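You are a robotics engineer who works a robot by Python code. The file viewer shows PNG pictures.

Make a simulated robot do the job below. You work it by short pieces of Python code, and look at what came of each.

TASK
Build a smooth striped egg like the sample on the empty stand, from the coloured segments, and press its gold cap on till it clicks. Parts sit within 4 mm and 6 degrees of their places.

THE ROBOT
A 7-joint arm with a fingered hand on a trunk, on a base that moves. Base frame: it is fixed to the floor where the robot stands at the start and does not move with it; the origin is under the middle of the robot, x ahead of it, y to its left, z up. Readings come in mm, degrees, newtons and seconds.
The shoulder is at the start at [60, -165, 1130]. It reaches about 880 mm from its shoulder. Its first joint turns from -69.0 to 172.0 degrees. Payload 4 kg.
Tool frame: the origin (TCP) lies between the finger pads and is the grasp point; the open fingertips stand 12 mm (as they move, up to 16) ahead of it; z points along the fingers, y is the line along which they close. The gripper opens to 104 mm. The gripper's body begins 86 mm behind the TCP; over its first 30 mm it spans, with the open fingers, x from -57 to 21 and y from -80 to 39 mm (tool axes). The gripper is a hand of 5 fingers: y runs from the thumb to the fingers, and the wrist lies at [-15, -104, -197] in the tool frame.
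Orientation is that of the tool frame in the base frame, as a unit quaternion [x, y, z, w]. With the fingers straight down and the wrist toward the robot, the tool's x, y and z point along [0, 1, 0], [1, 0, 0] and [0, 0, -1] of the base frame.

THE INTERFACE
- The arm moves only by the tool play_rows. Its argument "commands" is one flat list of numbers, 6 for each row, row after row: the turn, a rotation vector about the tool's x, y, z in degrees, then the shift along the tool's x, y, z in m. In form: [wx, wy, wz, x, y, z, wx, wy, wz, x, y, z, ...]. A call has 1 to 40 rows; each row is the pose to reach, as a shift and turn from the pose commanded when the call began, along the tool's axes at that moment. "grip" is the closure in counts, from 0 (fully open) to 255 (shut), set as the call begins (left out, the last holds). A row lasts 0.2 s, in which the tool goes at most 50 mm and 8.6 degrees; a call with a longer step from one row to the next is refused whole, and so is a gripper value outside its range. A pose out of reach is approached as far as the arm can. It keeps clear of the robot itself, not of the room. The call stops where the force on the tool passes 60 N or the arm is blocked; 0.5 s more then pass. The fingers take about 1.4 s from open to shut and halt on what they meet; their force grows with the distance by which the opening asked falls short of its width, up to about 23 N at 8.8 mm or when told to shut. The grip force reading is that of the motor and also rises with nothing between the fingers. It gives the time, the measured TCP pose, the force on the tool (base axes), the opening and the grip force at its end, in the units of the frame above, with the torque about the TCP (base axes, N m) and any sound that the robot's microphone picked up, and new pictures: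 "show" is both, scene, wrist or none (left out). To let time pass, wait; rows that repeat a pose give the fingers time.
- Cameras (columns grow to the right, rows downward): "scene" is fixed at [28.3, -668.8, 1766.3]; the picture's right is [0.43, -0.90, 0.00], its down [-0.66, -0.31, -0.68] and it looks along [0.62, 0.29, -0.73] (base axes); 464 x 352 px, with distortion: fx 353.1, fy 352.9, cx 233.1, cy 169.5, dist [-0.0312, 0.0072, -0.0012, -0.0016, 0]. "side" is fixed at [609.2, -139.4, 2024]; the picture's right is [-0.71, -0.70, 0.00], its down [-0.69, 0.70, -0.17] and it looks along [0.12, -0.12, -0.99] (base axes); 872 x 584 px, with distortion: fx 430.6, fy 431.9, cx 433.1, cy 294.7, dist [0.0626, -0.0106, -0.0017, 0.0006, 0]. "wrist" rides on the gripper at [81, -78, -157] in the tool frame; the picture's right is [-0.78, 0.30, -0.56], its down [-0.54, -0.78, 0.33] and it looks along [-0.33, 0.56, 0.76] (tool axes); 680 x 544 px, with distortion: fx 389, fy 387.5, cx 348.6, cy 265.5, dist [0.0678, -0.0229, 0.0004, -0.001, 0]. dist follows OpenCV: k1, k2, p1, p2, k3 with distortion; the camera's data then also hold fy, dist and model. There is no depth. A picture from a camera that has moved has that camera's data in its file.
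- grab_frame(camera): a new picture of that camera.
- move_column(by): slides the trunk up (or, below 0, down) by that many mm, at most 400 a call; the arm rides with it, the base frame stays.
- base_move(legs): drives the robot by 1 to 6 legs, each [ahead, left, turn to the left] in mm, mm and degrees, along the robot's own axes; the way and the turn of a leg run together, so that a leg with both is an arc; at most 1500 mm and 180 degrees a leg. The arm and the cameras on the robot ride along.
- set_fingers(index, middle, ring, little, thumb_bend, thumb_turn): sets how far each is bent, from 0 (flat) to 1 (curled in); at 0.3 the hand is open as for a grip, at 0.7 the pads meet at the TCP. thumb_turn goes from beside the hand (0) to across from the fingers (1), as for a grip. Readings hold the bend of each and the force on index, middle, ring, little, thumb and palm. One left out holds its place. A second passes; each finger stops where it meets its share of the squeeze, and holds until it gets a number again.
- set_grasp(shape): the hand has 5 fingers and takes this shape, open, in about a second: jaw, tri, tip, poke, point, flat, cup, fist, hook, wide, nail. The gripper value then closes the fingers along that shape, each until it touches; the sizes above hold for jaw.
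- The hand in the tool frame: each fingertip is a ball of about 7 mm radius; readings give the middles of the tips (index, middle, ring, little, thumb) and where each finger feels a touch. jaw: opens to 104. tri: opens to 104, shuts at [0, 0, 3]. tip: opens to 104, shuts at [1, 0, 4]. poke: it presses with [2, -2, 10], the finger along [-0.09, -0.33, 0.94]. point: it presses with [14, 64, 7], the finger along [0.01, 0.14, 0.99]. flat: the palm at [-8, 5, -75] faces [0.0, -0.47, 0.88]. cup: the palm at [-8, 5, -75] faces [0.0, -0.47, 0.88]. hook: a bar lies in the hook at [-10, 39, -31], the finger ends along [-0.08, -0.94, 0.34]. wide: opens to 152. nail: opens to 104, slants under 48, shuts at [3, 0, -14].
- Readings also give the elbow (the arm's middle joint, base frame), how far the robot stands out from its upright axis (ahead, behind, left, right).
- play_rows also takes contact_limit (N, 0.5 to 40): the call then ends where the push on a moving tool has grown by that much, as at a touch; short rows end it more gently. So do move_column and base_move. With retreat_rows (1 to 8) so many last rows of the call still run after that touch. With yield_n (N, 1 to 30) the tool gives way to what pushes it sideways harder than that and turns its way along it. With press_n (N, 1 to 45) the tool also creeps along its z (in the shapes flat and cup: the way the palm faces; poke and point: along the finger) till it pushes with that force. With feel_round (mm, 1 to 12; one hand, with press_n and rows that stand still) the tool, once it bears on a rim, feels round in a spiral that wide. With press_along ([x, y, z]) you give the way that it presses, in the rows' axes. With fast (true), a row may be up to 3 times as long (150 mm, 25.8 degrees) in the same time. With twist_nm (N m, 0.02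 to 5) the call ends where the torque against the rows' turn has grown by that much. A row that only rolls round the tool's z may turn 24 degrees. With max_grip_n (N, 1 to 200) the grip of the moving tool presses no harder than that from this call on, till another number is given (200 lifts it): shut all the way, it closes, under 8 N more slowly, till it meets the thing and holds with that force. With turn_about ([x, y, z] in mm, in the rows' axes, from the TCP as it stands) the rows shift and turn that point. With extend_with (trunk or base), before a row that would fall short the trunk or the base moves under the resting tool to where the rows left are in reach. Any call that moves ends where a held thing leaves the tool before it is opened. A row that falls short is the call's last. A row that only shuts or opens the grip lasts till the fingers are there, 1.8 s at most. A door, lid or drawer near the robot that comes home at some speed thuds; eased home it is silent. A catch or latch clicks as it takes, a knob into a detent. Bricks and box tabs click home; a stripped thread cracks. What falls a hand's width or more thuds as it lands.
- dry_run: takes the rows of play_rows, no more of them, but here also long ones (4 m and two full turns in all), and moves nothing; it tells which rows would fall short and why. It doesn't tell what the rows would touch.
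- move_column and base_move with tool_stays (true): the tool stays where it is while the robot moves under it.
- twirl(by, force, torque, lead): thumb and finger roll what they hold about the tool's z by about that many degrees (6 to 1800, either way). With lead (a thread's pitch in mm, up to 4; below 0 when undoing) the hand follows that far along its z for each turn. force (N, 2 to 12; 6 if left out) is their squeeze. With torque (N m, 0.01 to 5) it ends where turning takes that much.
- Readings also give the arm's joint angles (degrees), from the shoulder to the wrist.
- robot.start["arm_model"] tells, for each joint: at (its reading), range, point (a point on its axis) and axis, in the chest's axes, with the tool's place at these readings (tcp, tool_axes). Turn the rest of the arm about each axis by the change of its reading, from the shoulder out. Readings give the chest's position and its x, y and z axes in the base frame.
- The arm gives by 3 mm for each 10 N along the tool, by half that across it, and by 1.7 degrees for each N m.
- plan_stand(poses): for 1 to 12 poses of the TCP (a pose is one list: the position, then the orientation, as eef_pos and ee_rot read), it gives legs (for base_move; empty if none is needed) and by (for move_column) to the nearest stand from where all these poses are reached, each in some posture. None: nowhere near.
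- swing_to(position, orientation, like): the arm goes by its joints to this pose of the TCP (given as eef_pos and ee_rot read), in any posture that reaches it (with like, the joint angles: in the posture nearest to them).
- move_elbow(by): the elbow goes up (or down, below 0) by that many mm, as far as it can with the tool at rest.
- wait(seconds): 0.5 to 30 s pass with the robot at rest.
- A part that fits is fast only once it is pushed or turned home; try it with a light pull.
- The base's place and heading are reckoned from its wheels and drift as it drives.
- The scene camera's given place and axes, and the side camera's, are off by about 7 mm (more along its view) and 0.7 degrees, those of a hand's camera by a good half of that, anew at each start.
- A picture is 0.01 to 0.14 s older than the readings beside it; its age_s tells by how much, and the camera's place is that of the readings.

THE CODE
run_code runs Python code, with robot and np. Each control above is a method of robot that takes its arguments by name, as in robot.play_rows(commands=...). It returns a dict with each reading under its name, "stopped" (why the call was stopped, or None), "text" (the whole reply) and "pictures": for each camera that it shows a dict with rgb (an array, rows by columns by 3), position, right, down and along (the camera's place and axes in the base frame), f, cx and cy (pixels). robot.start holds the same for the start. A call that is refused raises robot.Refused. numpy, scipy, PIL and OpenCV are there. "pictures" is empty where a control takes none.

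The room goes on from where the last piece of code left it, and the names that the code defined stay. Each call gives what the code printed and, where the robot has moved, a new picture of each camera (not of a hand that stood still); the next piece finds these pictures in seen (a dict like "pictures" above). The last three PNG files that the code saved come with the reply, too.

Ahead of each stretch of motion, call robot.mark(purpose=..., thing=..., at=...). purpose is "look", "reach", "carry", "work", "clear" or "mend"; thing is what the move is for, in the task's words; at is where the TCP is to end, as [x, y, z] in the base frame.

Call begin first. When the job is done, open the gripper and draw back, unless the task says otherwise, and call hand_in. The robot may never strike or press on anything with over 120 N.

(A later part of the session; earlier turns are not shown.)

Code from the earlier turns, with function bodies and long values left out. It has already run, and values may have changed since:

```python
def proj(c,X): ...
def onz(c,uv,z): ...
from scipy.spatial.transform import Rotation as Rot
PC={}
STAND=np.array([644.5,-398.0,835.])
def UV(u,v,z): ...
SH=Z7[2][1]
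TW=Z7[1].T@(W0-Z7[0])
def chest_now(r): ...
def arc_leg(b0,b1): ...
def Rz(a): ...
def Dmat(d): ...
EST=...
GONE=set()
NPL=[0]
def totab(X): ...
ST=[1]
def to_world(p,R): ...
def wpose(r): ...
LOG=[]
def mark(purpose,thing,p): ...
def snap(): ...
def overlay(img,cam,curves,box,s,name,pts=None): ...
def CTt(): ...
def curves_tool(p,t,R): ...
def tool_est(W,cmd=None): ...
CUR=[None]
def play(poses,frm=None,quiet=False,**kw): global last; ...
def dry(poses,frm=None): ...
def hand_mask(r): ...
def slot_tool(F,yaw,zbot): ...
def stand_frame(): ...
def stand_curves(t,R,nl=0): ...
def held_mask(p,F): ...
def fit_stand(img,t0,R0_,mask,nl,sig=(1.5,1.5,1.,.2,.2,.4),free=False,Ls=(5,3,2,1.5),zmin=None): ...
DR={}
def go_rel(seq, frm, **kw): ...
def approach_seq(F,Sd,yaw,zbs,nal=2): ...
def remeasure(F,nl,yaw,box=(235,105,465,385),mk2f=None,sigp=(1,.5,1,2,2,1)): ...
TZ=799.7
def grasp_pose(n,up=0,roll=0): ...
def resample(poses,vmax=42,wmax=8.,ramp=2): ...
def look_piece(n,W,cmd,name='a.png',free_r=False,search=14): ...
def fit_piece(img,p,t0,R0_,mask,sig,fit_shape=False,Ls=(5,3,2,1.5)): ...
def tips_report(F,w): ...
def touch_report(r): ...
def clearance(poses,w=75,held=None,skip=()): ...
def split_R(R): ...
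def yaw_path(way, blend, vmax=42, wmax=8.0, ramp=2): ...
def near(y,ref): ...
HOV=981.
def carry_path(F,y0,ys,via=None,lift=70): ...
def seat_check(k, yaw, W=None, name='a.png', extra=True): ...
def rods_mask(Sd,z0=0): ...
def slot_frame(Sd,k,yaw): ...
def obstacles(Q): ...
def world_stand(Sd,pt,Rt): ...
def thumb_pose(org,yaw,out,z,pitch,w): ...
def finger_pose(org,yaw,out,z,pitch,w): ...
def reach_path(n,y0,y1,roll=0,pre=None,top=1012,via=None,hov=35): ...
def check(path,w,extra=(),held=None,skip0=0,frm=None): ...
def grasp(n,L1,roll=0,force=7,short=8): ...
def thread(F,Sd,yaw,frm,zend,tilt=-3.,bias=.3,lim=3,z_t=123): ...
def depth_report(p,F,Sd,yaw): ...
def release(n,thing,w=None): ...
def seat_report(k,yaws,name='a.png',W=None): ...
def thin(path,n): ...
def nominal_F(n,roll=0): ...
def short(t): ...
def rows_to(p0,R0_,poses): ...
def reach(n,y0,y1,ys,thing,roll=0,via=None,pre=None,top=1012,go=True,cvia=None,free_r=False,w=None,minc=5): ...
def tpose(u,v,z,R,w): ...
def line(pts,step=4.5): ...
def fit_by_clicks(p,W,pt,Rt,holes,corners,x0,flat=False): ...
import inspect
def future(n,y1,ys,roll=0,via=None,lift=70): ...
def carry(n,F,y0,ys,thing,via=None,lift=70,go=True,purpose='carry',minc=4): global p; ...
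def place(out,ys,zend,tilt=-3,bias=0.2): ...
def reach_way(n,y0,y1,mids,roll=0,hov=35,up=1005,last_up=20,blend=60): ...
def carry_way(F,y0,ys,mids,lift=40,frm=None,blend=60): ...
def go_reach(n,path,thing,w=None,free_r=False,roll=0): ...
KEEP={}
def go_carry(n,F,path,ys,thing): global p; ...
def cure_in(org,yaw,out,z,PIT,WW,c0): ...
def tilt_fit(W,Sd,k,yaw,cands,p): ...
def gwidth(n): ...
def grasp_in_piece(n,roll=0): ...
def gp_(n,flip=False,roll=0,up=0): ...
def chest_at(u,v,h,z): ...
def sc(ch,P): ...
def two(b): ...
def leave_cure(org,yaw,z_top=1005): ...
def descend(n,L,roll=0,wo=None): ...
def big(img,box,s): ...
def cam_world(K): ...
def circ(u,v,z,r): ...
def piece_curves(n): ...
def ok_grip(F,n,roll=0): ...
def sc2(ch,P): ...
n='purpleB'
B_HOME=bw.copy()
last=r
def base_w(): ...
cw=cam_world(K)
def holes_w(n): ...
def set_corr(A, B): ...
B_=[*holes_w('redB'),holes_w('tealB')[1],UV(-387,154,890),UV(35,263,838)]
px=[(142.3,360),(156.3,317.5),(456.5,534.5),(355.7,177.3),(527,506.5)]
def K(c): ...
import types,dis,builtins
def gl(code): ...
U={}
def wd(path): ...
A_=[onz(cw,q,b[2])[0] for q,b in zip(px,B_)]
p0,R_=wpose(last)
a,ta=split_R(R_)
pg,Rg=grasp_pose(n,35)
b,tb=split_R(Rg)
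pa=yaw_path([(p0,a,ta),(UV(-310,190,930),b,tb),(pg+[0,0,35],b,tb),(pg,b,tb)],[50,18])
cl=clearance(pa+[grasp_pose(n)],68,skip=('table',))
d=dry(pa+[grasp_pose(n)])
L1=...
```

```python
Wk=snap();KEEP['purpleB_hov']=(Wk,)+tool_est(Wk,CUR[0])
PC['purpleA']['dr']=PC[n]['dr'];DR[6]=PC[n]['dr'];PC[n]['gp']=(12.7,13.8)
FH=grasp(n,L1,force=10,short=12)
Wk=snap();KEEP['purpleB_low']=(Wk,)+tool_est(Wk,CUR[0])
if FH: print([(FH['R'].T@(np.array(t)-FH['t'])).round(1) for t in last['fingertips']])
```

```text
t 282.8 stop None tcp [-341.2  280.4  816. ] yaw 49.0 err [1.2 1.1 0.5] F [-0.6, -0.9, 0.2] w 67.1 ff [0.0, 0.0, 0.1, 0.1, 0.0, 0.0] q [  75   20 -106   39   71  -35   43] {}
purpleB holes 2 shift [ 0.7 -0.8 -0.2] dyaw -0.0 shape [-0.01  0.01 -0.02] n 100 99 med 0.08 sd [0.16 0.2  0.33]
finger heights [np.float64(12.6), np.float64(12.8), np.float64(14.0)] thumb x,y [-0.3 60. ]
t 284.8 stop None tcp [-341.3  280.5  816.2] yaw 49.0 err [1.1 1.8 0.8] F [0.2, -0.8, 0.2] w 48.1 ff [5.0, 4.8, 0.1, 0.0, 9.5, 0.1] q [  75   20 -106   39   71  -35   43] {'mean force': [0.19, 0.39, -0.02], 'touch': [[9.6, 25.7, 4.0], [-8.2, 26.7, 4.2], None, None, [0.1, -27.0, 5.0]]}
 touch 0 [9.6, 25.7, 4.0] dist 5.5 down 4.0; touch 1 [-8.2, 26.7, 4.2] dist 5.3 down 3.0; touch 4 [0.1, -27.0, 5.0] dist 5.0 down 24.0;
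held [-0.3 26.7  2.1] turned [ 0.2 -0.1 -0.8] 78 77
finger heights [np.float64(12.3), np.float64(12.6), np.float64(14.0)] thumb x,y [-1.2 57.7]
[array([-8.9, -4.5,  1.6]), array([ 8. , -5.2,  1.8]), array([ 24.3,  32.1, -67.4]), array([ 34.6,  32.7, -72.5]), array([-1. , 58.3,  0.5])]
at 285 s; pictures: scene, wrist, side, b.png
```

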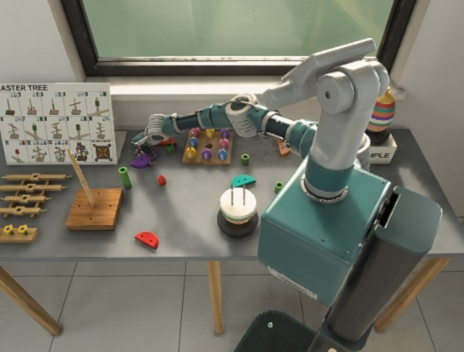

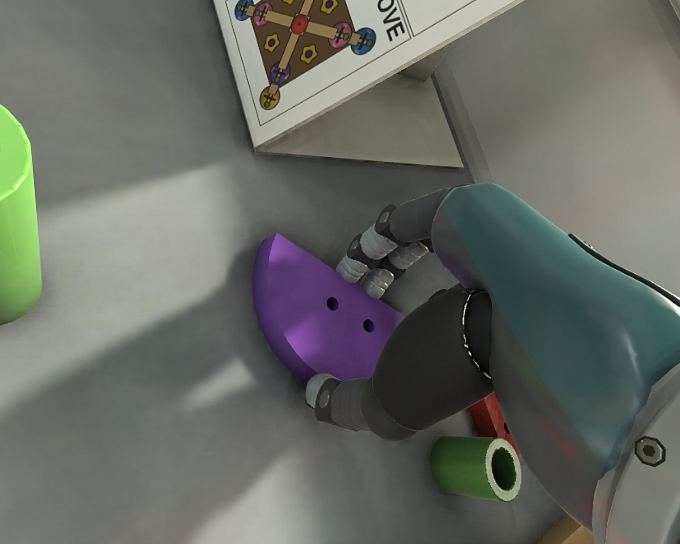

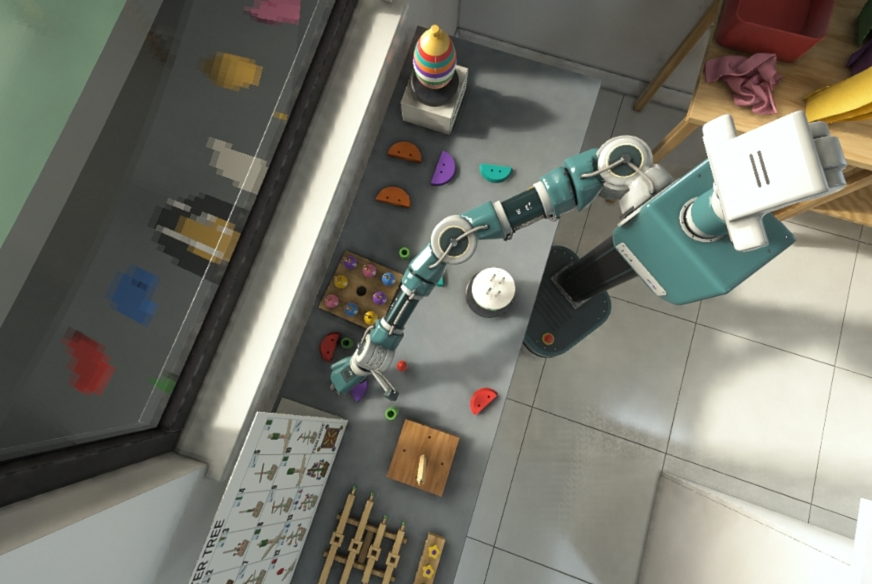

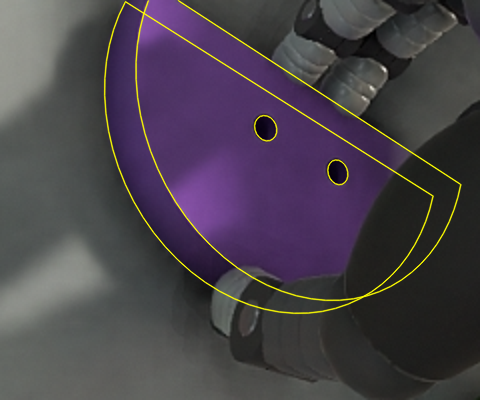

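```python
p=PC[n];p0,R_=CUR[0]
mark('carry','purple segment',slot_tool(FH,270,959)[0])
r=play([(p0+[0,0,z],R_) for z in(6,18,32)]);touch_report(r)
def held_fit(F,name='b.png'):
    W=snap();G=fit_piece(W['rgb'],p,F['t'],F['R'],hand_mask(last),(1.5,1.5,1.5,4,3,2),Ls=(5,3,2,1.5))
    print('held',G['t'].round(1),'moved',(G['t']-F['t']).round(1),'turned',np.degrees(Rot.from_matrix(F['R'].T@G['R']).as_rotvec()).round(1),G['n'],G['nin'],'tips',[(G['R'].T@(np.array(last['fingertips'][k])-G['t'])).round(1).tolist() for k in(0,1,4)])
    if name: overlay(W['rgb'],CTt(),curves_tool(p,G['t'],G['R']),(200,220,440,440),2,name)
    return G
FH2=held_fit(FH)
```

```text
t 285.8 stop None tcp [-340.   278.3  847.4] yaw 49.0 err [-0.2 -0.4 -0. ] F [0.1, -0.5, -1.7] w 47.7 ff [5.0, 4.4, 0.1, 0.0, 9.3, 0.0] q [  80   22 -108   46   71  -38   46] {'touch': [[8.9, 26.2, 4.0], [-8.9, 26.4, 4.0], None, None, [-0.2, -26.9, 3.9]]}
 touch 0 [8.9, 26.2, 4.0] dist 4.9 down 4.0; touch 1 [-8.9, 26.4, 4.0] dist 6.4 down -2.0; touch 4 [-0.2, -26.9, 3.9] dist 4.8 down 11.0;
held [-0.2 26.7  2.3] moved [ 0.1 -0.   0.2] turned [-0.1 -0.7 -0.2] 77 77 tips [[-8.8, -4.6, 1.5], [8.9, -6.0, 1.8], [-1.0, 58.3, 0.4]]
at 286 s; pictures: scene, wrist, side, b.png
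```

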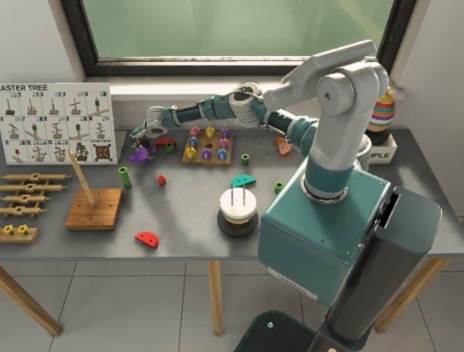

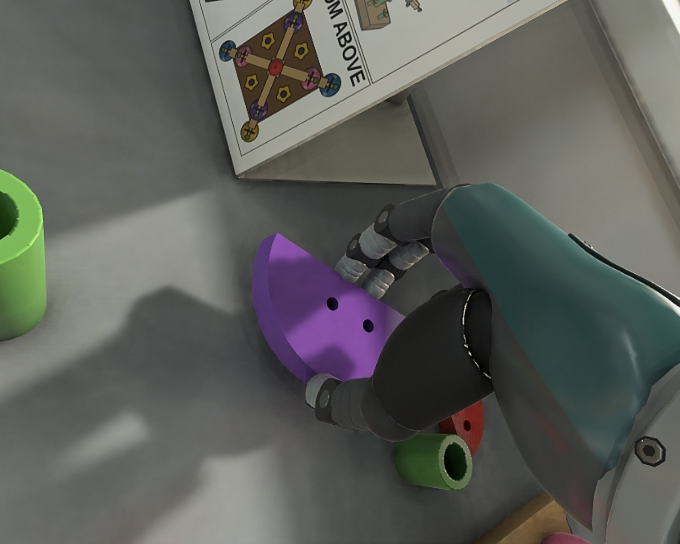

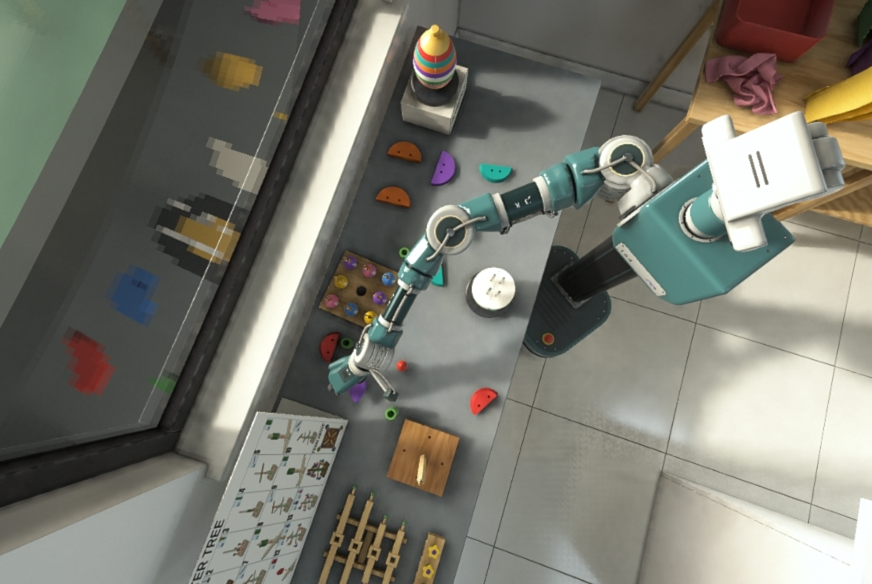

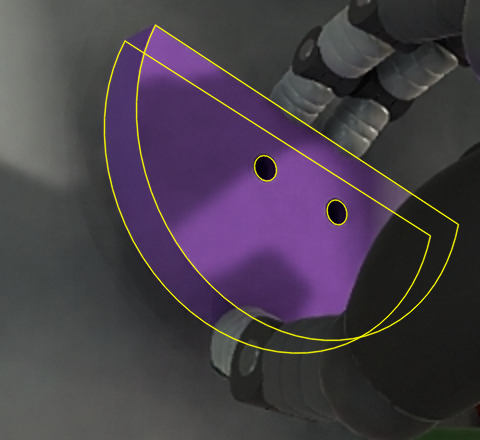

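```python
FH=FH2;GONE.add(n)
def preimage(P_,b_from,b_to):
    c0=chest_at(*b_from,0);c1=chest_at(*b_to,0);R=c0[1]@c1[1].T;return c0[0]+R@(P_[0]-c1[0]),R@P_[1]
bn=base_w();ps,Rs=slot_tool(FH,270,HOV);Pv=(UV(-25,65,ps[2]+18),Rs);Pp=preimage(Pv,bn,B_HOME)
p0,R_=CUR[0];a,ta=split_R(R_);b,tb=split_R(Pp[1]);print(totab(Pp[0]),b)
pa=yaw_path([(p0,a,ta),(UV(-315,215,925),a+12,ta),(Pp[0],b,tb)],[60])
cl=clearance(pa,54,(p,FH),('table',));d=dry(pa);print(len(pa),cl,d[:100])
sw=[preimage(Pp,bn+(B_HOME-bn)*f,bn) for f in np.linspace(0,1,12)];print(clearance(sw,54,(p,FH),('table',)))
if 'every' in d and not cl:
    r=play(pa);touch_report(r)
    if not r['stopped']:
        r=robot.base_move(legs=[arc_leg(bn,B_HOME)]);last=r;LOG.append(r);CUR[0]=None
        print(r['time'],r['stopped'],base_w(),totab(wpose(last)[0]),r['finger forces'])
        FH2=held_fit(FH,None);Wk=snap();pt,Rt=tool_est(Wk);ts,Rs_=stand_frame()
        overlay(Wk['rgb'],CTt(),stand_curves(Rt.T@(ts-pt),Rt.T@Rs_,5),(60,240,400,544),3,'a.png')
```

```text
[-231.01252265 -109.52518349 1015.42233369] 123.37922658538412
13 {} every row is in reach
{}
t 289.5 stop None tcp [-231.1 -109.6 1016. ] yaw 123.3 err [-0.1  0.1  0.6] F [0.7, -0.4, 0.0] w 47.4 ff [4.7, 4.2, 0.0, 0.0, 8.9, 0.0] q [ 100   32 -104  115   82  -44   18] {'touch': [[8.4, 26.7, 4.0], [-8.8, 27.2, 4.2], None, None, [0.4, -27.0, 4.5]]}
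 touch 0 [8.4, 26.7, 4.0] dist 4.4 down 5.0; touch 1 [-8.8, 27.2, 4.2] dist 5.6 down -0.0; touch 4 [0.4, -27.0, 4.5] dist 4.9 down 19.0;
291.9 None [ 201.25145103 -329.42961329   19.13985887] [ -18.56526589   68.60392922 1014.8       ] [4.7, 4.4, 0.1, 0.0, 8.8, 0.1]
held [-0.3 26.8  2.3] moved [-0.1  0.1  0. ] turned [ 0.2 -0.2 -0.2] 83 83 tips [[-8.8, -4.5, 1.5], [9.2, -4.1, 1.7], [-1.3, 58.4, 0.2]]
at 292 s; pictures: scene, wrist, side, a.png
```

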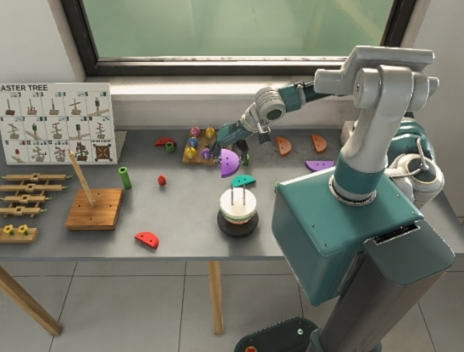

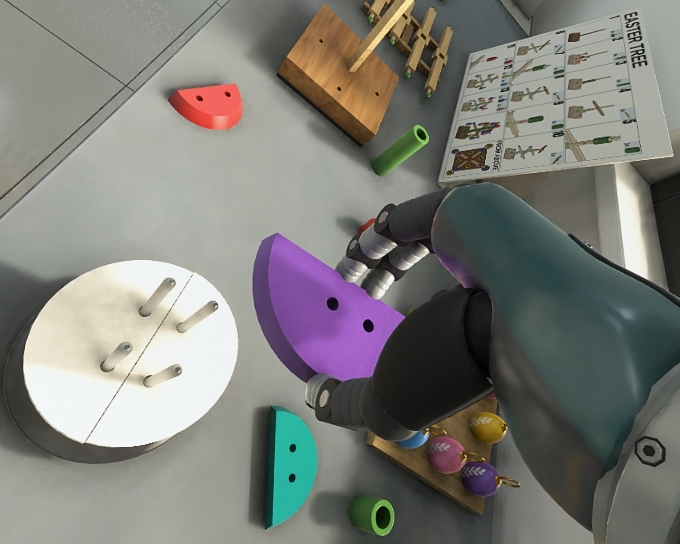

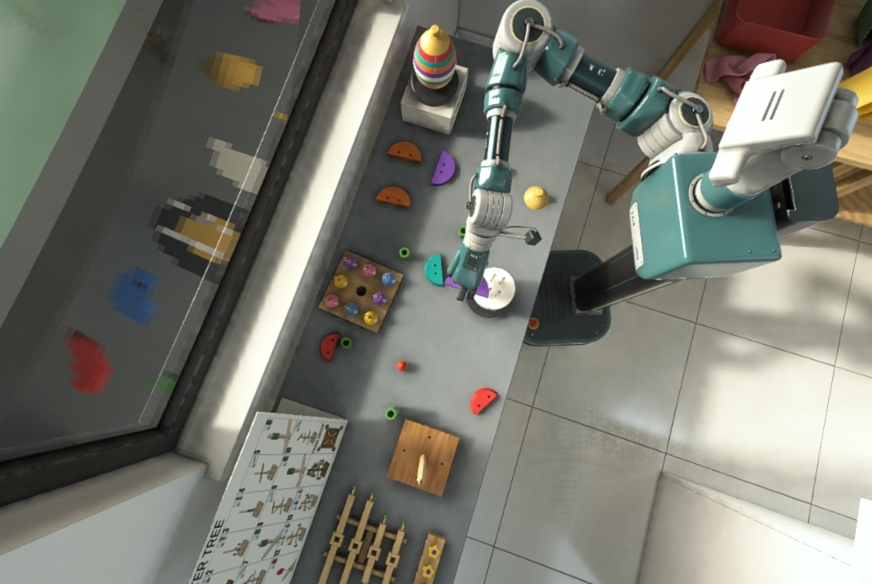

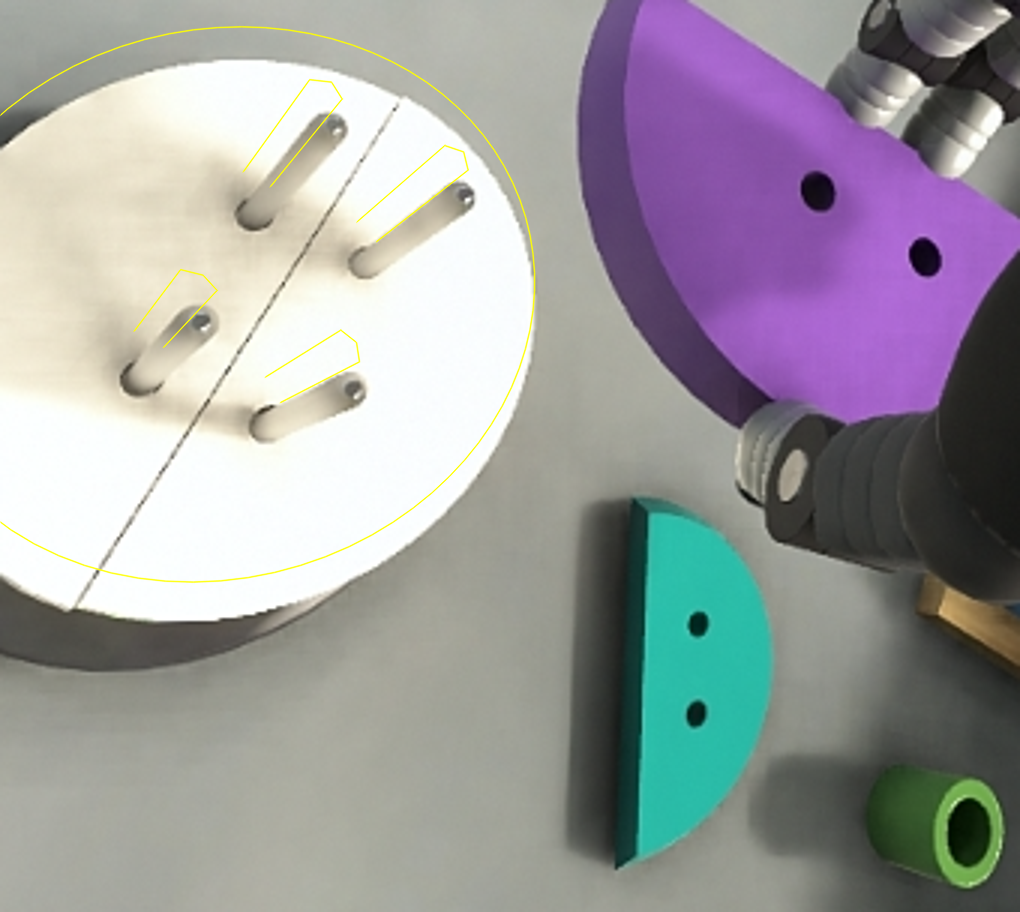

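```python
FH=FH2;ST[0]=1;pt,Rt=tool_est(Wk);mk=hand_mask(last)
Sd=fit_stand(Wk['rgb'],Rt.T@(ts-pt),Rt.T@Rs_,mk|held_mask(p,FH),5);print(Sd['x'].round(2),Sd['n'],Sd['nin'],Sd['sd'].round(2))
o_,R_=world_stand(Sd,pt,Rt);print(o_-ts,np.degrees(Rot.from_matrix(R_@Rs_.T).as_rotvec()))
cw=cam_world((Wk,pt,Rt));print([(onz(cw,q,TZ+14)[0]-h).round(1) for q,h in zip([(199.7,98),(224.5,94.5),(292.5,478),(292.7,448)],[*holes_w('redB'),*holes_w('tealB')])],proj(cw,holes_w('redB')),proj(cw,holes_w('tealB')))
overlay(Wk['rgb'],CTt(),stand_curves(Sd['t'],Sd['R'],5),(0,240,300,480),3,'a.png')
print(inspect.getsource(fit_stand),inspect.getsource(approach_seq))
```

```text
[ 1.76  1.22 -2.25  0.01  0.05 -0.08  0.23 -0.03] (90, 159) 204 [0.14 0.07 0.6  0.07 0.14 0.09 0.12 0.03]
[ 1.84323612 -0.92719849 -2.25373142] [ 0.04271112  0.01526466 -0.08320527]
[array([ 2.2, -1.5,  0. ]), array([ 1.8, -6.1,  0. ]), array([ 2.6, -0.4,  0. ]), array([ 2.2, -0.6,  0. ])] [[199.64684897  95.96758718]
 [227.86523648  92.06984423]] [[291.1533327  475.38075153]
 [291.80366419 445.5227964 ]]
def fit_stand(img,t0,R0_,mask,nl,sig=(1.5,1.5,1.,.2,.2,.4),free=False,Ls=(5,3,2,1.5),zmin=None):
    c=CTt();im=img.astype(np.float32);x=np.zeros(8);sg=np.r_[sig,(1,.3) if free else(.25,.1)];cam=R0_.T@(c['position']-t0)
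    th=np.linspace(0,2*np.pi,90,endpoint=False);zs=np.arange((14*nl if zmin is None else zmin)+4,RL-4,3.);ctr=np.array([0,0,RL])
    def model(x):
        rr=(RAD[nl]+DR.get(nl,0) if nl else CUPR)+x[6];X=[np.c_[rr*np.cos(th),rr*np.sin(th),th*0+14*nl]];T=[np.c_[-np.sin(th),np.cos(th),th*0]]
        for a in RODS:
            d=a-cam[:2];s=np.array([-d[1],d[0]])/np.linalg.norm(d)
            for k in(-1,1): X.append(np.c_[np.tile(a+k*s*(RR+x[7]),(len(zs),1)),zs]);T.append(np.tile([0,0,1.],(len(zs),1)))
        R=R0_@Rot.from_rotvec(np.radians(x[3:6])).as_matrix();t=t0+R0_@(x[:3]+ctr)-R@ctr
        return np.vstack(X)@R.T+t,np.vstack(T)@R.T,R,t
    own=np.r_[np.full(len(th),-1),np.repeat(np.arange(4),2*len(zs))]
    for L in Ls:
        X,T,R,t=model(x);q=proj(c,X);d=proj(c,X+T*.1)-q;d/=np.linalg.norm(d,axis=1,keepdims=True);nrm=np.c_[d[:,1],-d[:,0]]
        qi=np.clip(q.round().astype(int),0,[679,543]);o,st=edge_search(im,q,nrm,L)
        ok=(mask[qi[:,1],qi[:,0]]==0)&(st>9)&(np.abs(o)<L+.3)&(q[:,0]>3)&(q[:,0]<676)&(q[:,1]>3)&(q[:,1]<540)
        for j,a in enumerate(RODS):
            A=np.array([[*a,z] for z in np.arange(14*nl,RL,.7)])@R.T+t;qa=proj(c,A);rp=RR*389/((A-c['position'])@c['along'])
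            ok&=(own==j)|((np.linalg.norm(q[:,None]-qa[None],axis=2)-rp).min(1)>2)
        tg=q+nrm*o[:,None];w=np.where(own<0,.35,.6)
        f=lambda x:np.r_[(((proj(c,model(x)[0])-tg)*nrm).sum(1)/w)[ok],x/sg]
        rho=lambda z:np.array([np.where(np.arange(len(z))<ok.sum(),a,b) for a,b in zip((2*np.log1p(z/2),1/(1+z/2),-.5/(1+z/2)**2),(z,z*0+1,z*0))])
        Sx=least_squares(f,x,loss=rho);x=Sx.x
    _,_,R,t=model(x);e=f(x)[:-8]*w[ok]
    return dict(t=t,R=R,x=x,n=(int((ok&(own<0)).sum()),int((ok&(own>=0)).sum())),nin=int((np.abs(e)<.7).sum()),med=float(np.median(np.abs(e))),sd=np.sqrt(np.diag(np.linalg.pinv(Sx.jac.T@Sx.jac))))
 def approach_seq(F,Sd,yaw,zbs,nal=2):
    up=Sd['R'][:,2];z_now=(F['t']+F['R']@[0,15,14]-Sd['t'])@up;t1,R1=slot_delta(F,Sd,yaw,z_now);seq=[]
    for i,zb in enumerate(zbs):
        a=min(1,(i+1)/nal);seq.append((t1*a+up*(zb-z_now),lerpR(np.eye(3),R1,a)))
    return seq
at 292 s; pictures: a.png
```

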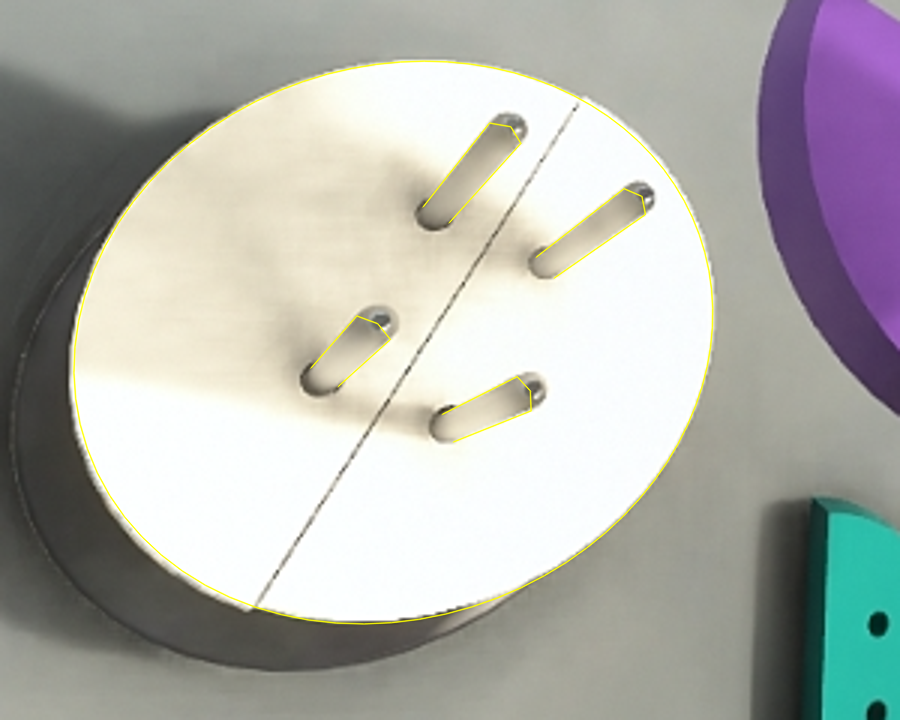

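```python
X_=[UV(0,0,0),UV(100,0,0),UV(0,100,0)];set_corr([x+[2.0,-.8,0] for x in X_],X_)
p0,R_=wpose(last);a,ta=split_R(R_);ps,Rs=slot_tool(FH,270,HOV);b,tb=split_R(Rs)
pa=yaw_path([(p0,a,ta),(ps+[0,0,14],b,tb),(ps,b,tb)],[12],vmax=25);cl=clearance(pa,54,(p,FH),('table',));d=dry(pa+[slot_tool(FH,270,955)]);print(len(pa),cl,d[:60])
if 'every' in d and min(v[0] for v in cl.values())>=6:
    r=play(pa);touch_report(r);out=remeasure(FH,5,270,box=(150,210,450,540),sigp=(1,1,1,3,2,1.5))
```

```text
D [ 6.97 -4.98 -0.23] resid [[0.0, 0.0], [0.0, 0.0], [0.0, 0.0]]
6 {'rods': (11, 'row', 5, 'sph', 34)} every row is in reach
t 293.4 stop None tcp [ 26.6  -3.1 998. ] yaw 88.8 err [ 0.9 -0.8  0.5] F [0.6, 0.2, -0.8] w 47.4 ff [4.6, 4.3, 0.1, 0.0, 8.7, 0.1] q [  99   38 -106  132   67  -46   34] {'touch': [[8.1, 25.6, 4.1], [-9.3, 27.2, 4.0], None, None, [0.1, -26.4, 3.5]]}
 touch 0 [8.1, 25.6, 4.1] dist 5.6 down 5.0; touch 1 [-9.3, 27.2, 4.0] dist 3.9 down -2.0; touch 4 [0.1, -26.4, 3.5] dist 5.2 down 6.0;
held [-0.4 26.8  2.4] [  1.6   0.8 179. ] 81 80
stand [ 0.47 -1.04 -1.25 -0.11  0.11 -0.   -0.28  0.  ] (41, 0) 35 [0.36 0.32 0.76 0.19 0.19 0.4 ]
holes from tips (along, out, down) [array([  1.  ,   0.21, -10.57]), array([  1.  ,   0.23, -10.66])] tilt [-0.1  0.2  0.1]
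at 293 s; pictures: scene, wrist, side, a.png
```

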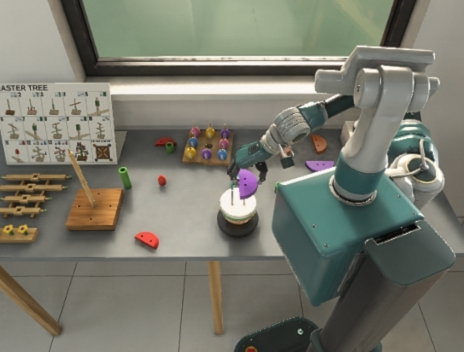

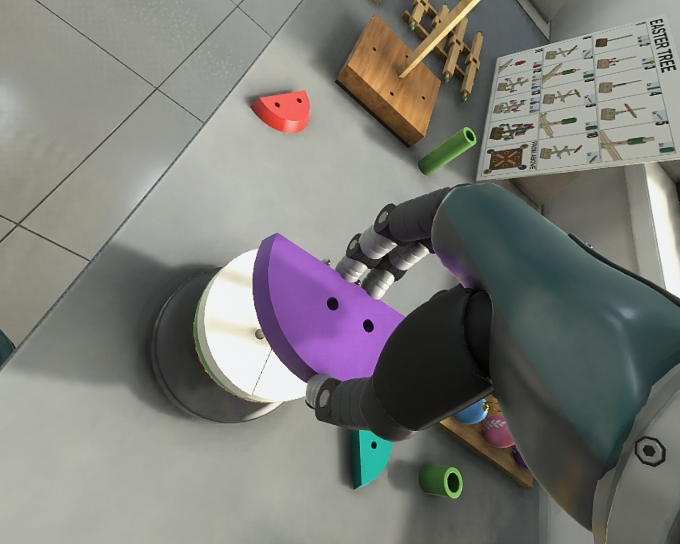

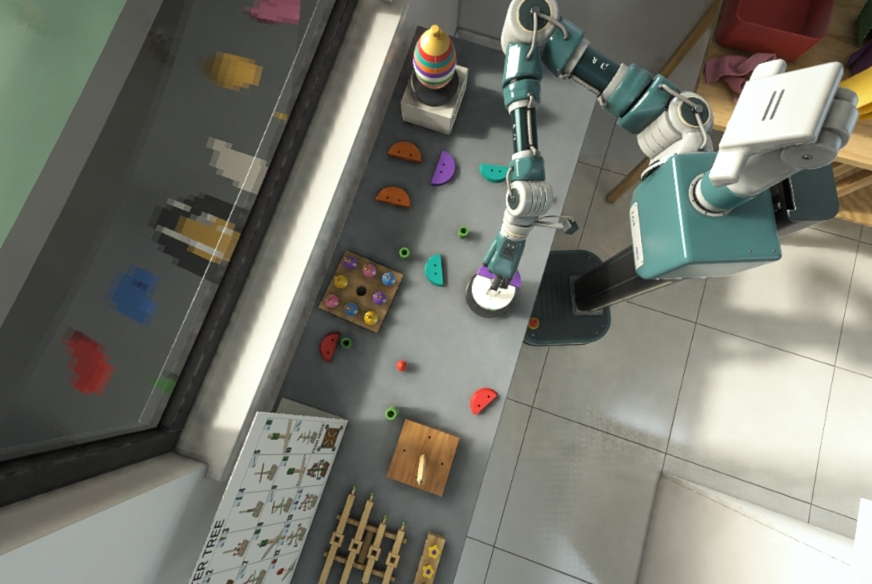

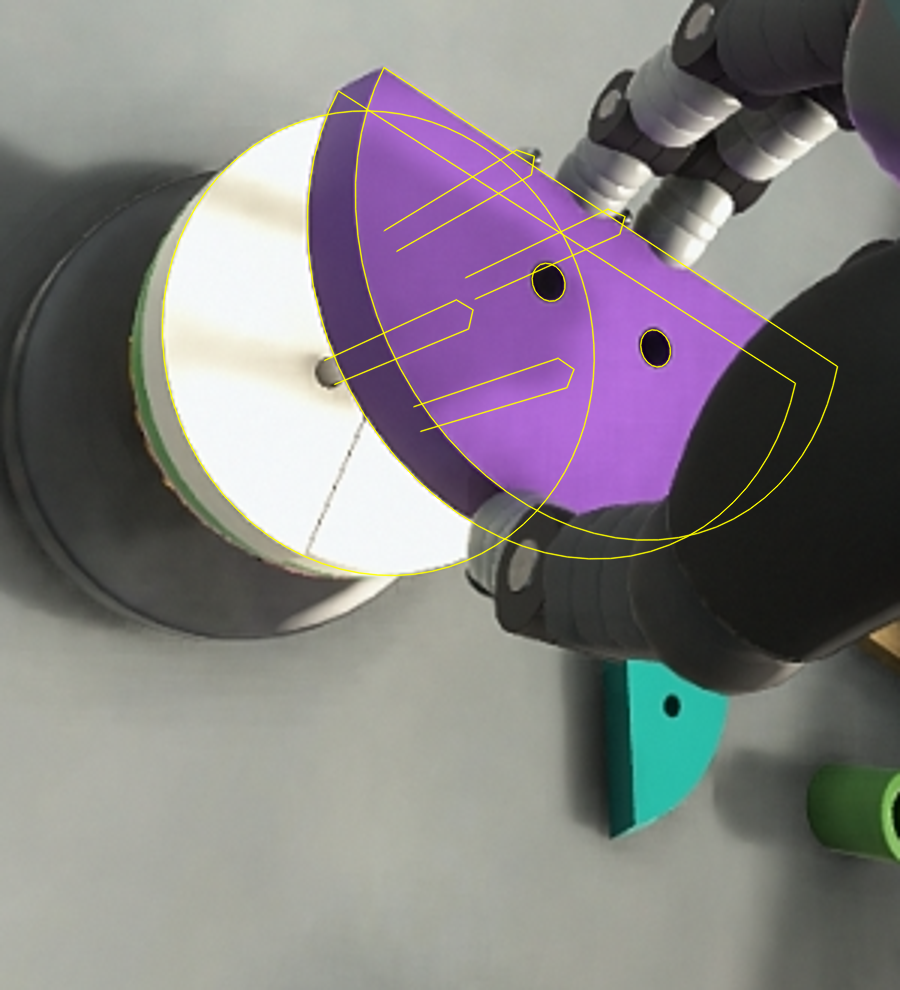

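```python
W,pt,Rt,F,Sd=out
r=thread(F,Sd,270,(pt,Rt),122.5,tilt=-1.5,bias=-.7,z_t=130)
o2=remeasure(F,5,270,box=(230,230,430,420));depth_report(p,o2[3],o2[4],270);big(o2[0]['rgb'],(280,240,420,360),7).save('b.png')
```

```text
t 295.9 stop stopped in row 10: the force on the tool changed by as much as was asked; the commanded pose now lies on the row's line, as far along as the tool got tcp [ 25.3  -4.1 983.1] yaw 88.8 err [ 0.6 -0.1  8.8] F [-0.8, 2.1, -0.9] w 47.4 ff [5.8, 4.8, 0.0, 0.0, 8.0, 0.0] q [  97   38 -107  132   64  -46   35] {'touch': [[8.0, 27.0, 3.9], [-8.2, 26.3, 4.1], None, None, [0.3, -26.1, 4.4]], 'stopped in row 10': "the force on the tool changed by as much as was asked; the commanded pose now lies on the row's line, as far along as the tool got"}
 touch 0 [8.0, 27.0, 3.9] dist 3.8 down -0.0; touch 1 [-8.2, 26.3, 4.1] dist 6.0 down 2.0; touch 4 [0.3, -26.1, 4.4] dist 5.3 down 18.0;
held [-0.5 27.2  2.3] [  1.5   0.9 178.9] 82 81
stand [-1.04 -1.18 -0.41 -0.05  0.14  0.01 -0.1  -0.06] (44, 6) 39 [0.36 0.27 0.72 0.16 0.16 0.39]
holes from tips (along, out, down) [array([-0.15,  0.06,  4.18]), array([-0.15,  0.05,  4.1 ])] tilt [ 0.1  0.2 -0. ]
hole offsets top [array([-0.2,  0.1]), array([-0.2,  0.1])] bottom [array([-0.1,  0.1]), array([-0.1,  0. ])]
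at 296 s; pictures: scene, wrist, side, a.png, b.png
```

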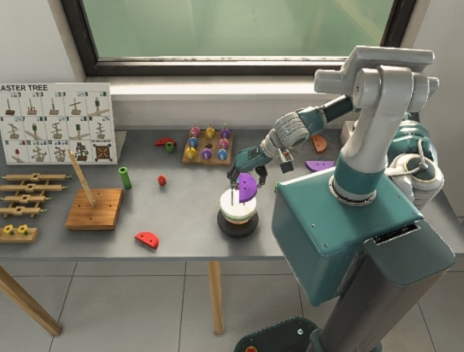

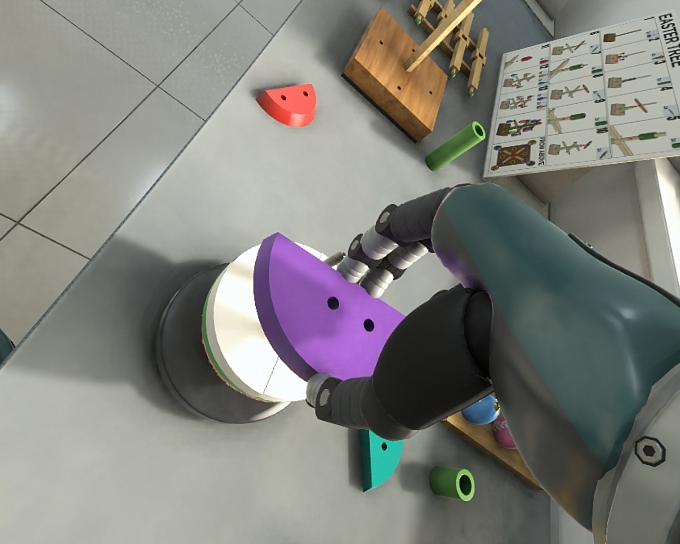

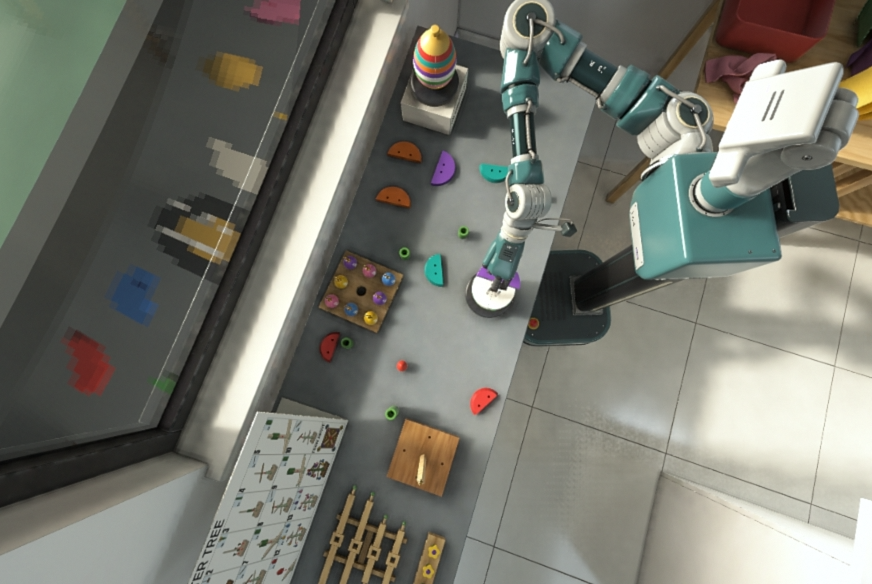

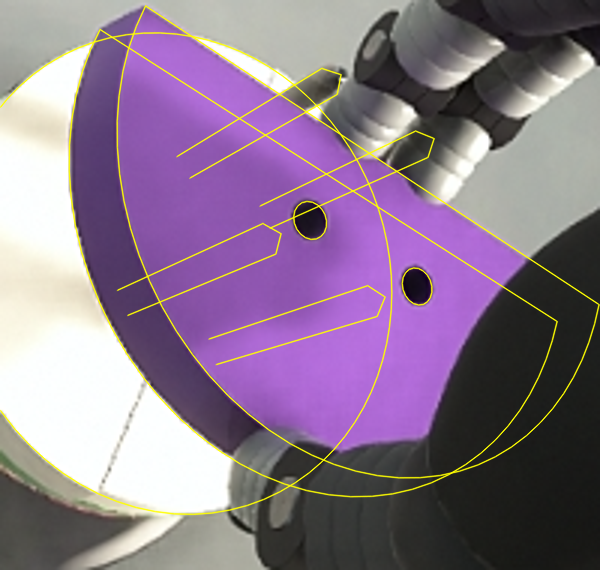

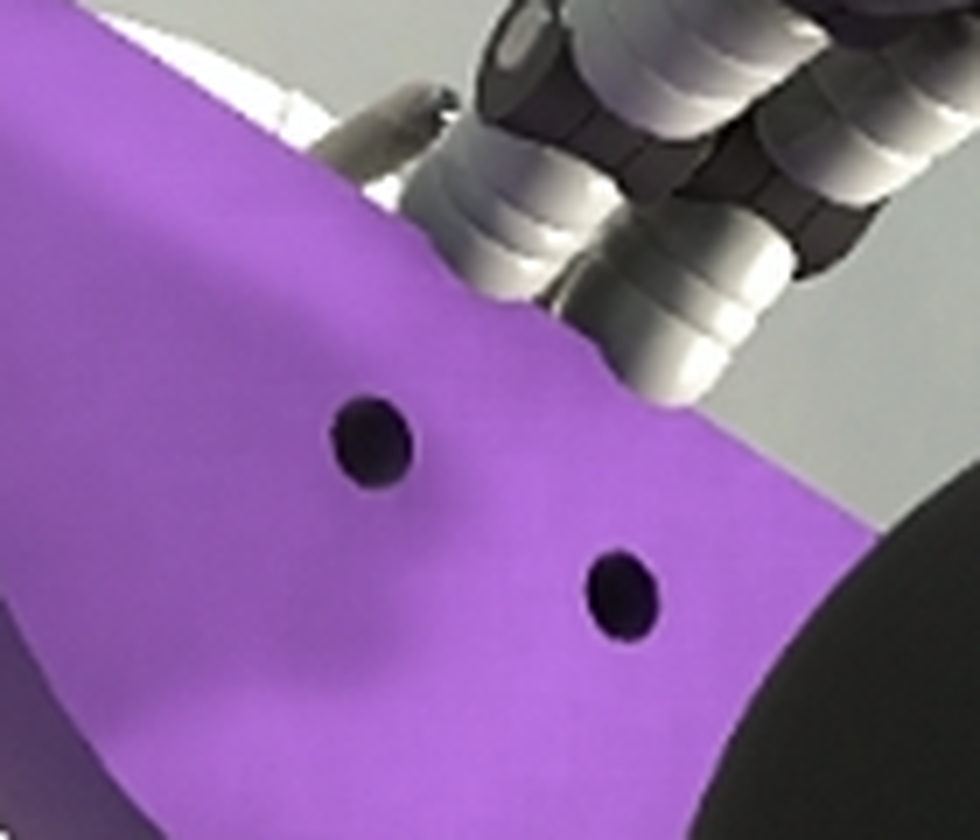

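```python
W,pt,Rt,F,Sd=o2;up=Sd['R'][:,2];outw=F['R'][:,1]
seq=[(-outw*s-up*z,np.eye(3)) for s,z in[(1.2,.8),(1.4,3),(1.6,5.5),(1.9,7.5),(2.1,9)]]
r=go_rel(seq,(pt,Rt),contact_limit=4);touch_report(r)
o2=remeasure(F,5,270,box=(230,230,430,420));depth_report(p,o2[3],o2[4],270);big(o2[0]['rgb'],(280,240,420,360),7).save('b.png')
```

```text
t 297.4 stop None tcp [ 24.8  -3.5 974.4] yaw 88.9 err [ 2.3 -1.  -0.7] F [0.3, -0.5, -0.1] w 47.4 ff [5.2, 4.1, 0.1, 0.1, 9.0, 0.0] q [  96   38 -107  131   62  -46   36] {'touch': [[8.2, 27.6, 3.6], [-7.8, 26.4, 3.9], None, None, [0.0, -26.1, 4.3]]}
 touch 0 [8.2, 27.6, 3.6] dist 3.2 down -6.0; touch 1 [-7.8, 26.4, 3.9] dist 5.9 down -0.0; touch 4 [0.0, -26.1, 4.3] dist 5.3 down 17.0;
held [-0.7 27.2  2.6] [  2.2   0.8 179. ] 83 83
stand [-0.76 -1.1  -0.53 -0.11 -0.   -0.01 -0.11 -0.04] (44, 7) 45 [0.36 0.27 0.7  0.16 0.16 0.39]
holes from tips (along, out, down) [array([ 0.42, -1.13, 13.09]), array([ 0.42, -1.12, 13.18])] tilt [ 0.1 -0.2  0. ]
hole offsets top [array([ 0.5, -1.1]), array([ 0.5, -1.1])] bottom [array([ 0.4, -1.1]), array([ 0.4, -1.1])]
at 297 s; pictures: scene, wrist, side, a.png, b.png
```

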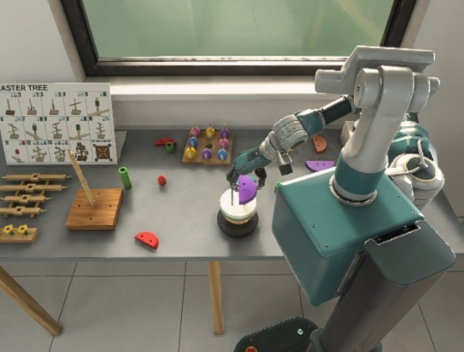

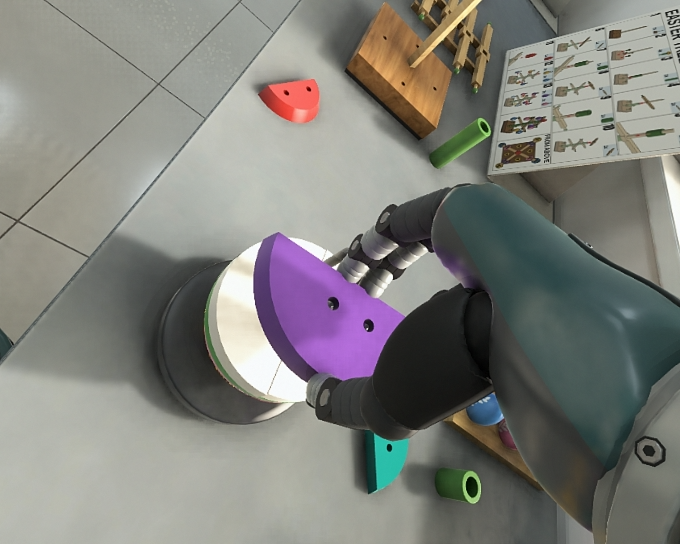

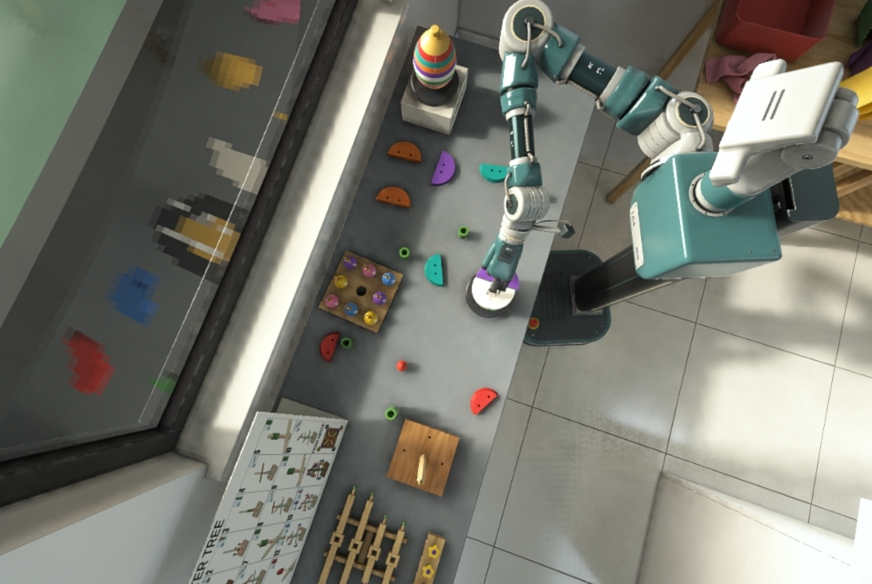

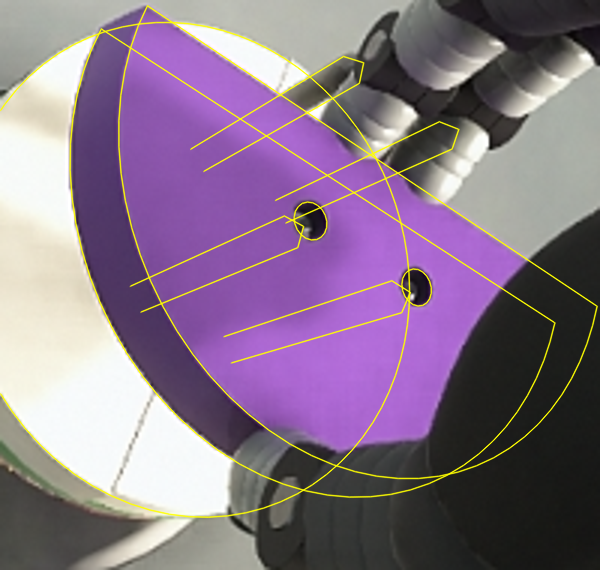

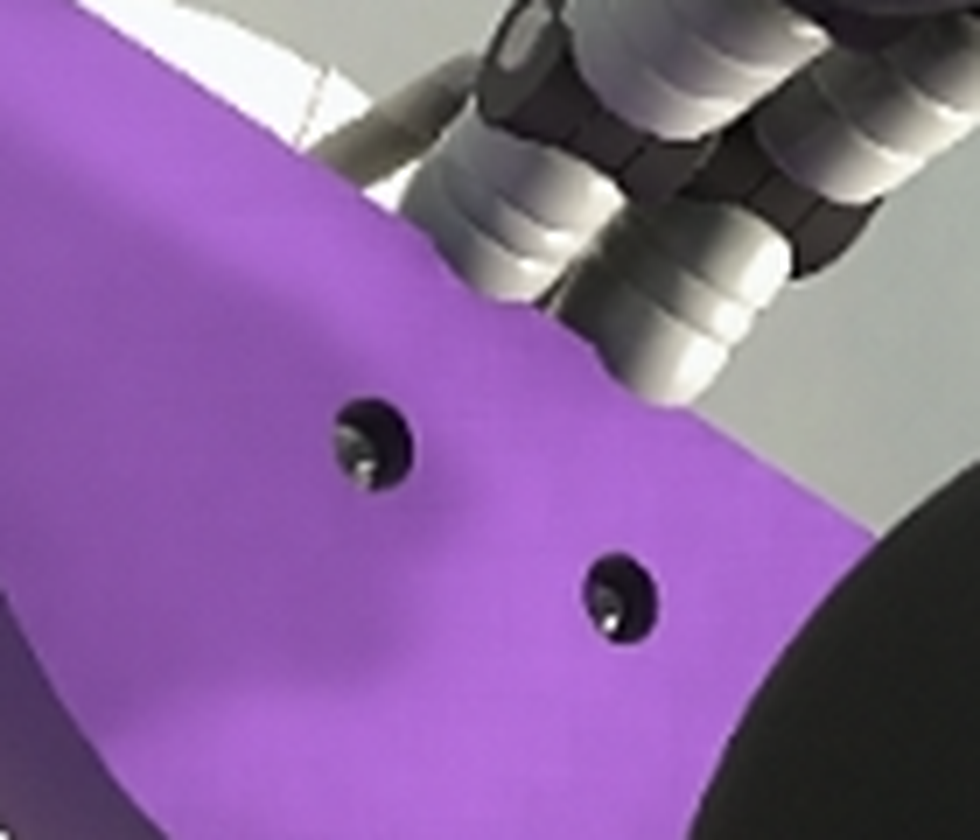

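```python
r=release(n,'purple segment',w=57);print(r.get('sound'));touch_report(r)
Sd,pt,Rt,ok=seat_report(5,[270]);print(ok,NPL)
```

```text
t 298.9 stop None tcp [ 24.8  -3.9 974.7] yaw 88.9 err [ 2.  -1.2 -0.4] F [-0.3, -1.1, 0.5] w 56.7 ff [0.0, 0.8, 0.0, 0.0, 0.0, 0.0] q [  96   38 -107  131   62  -46   35] {'mean force': [-0.1, -0.32, 0.19], 'touch': [None, [-11.7, 43.7, 4.1], None, None, None]}
None
 touch 1 [-11.7, 43.7, 4.1] dist 9.0 down 1.0;
slot 270 inliers seated/caught [96, 23] top middle [-0.1 -0.4  0.2] tilt [-0.4  0.1 -0.3]
True [11]
at 299 s; pictures: scene, wrist, side, a.png
```

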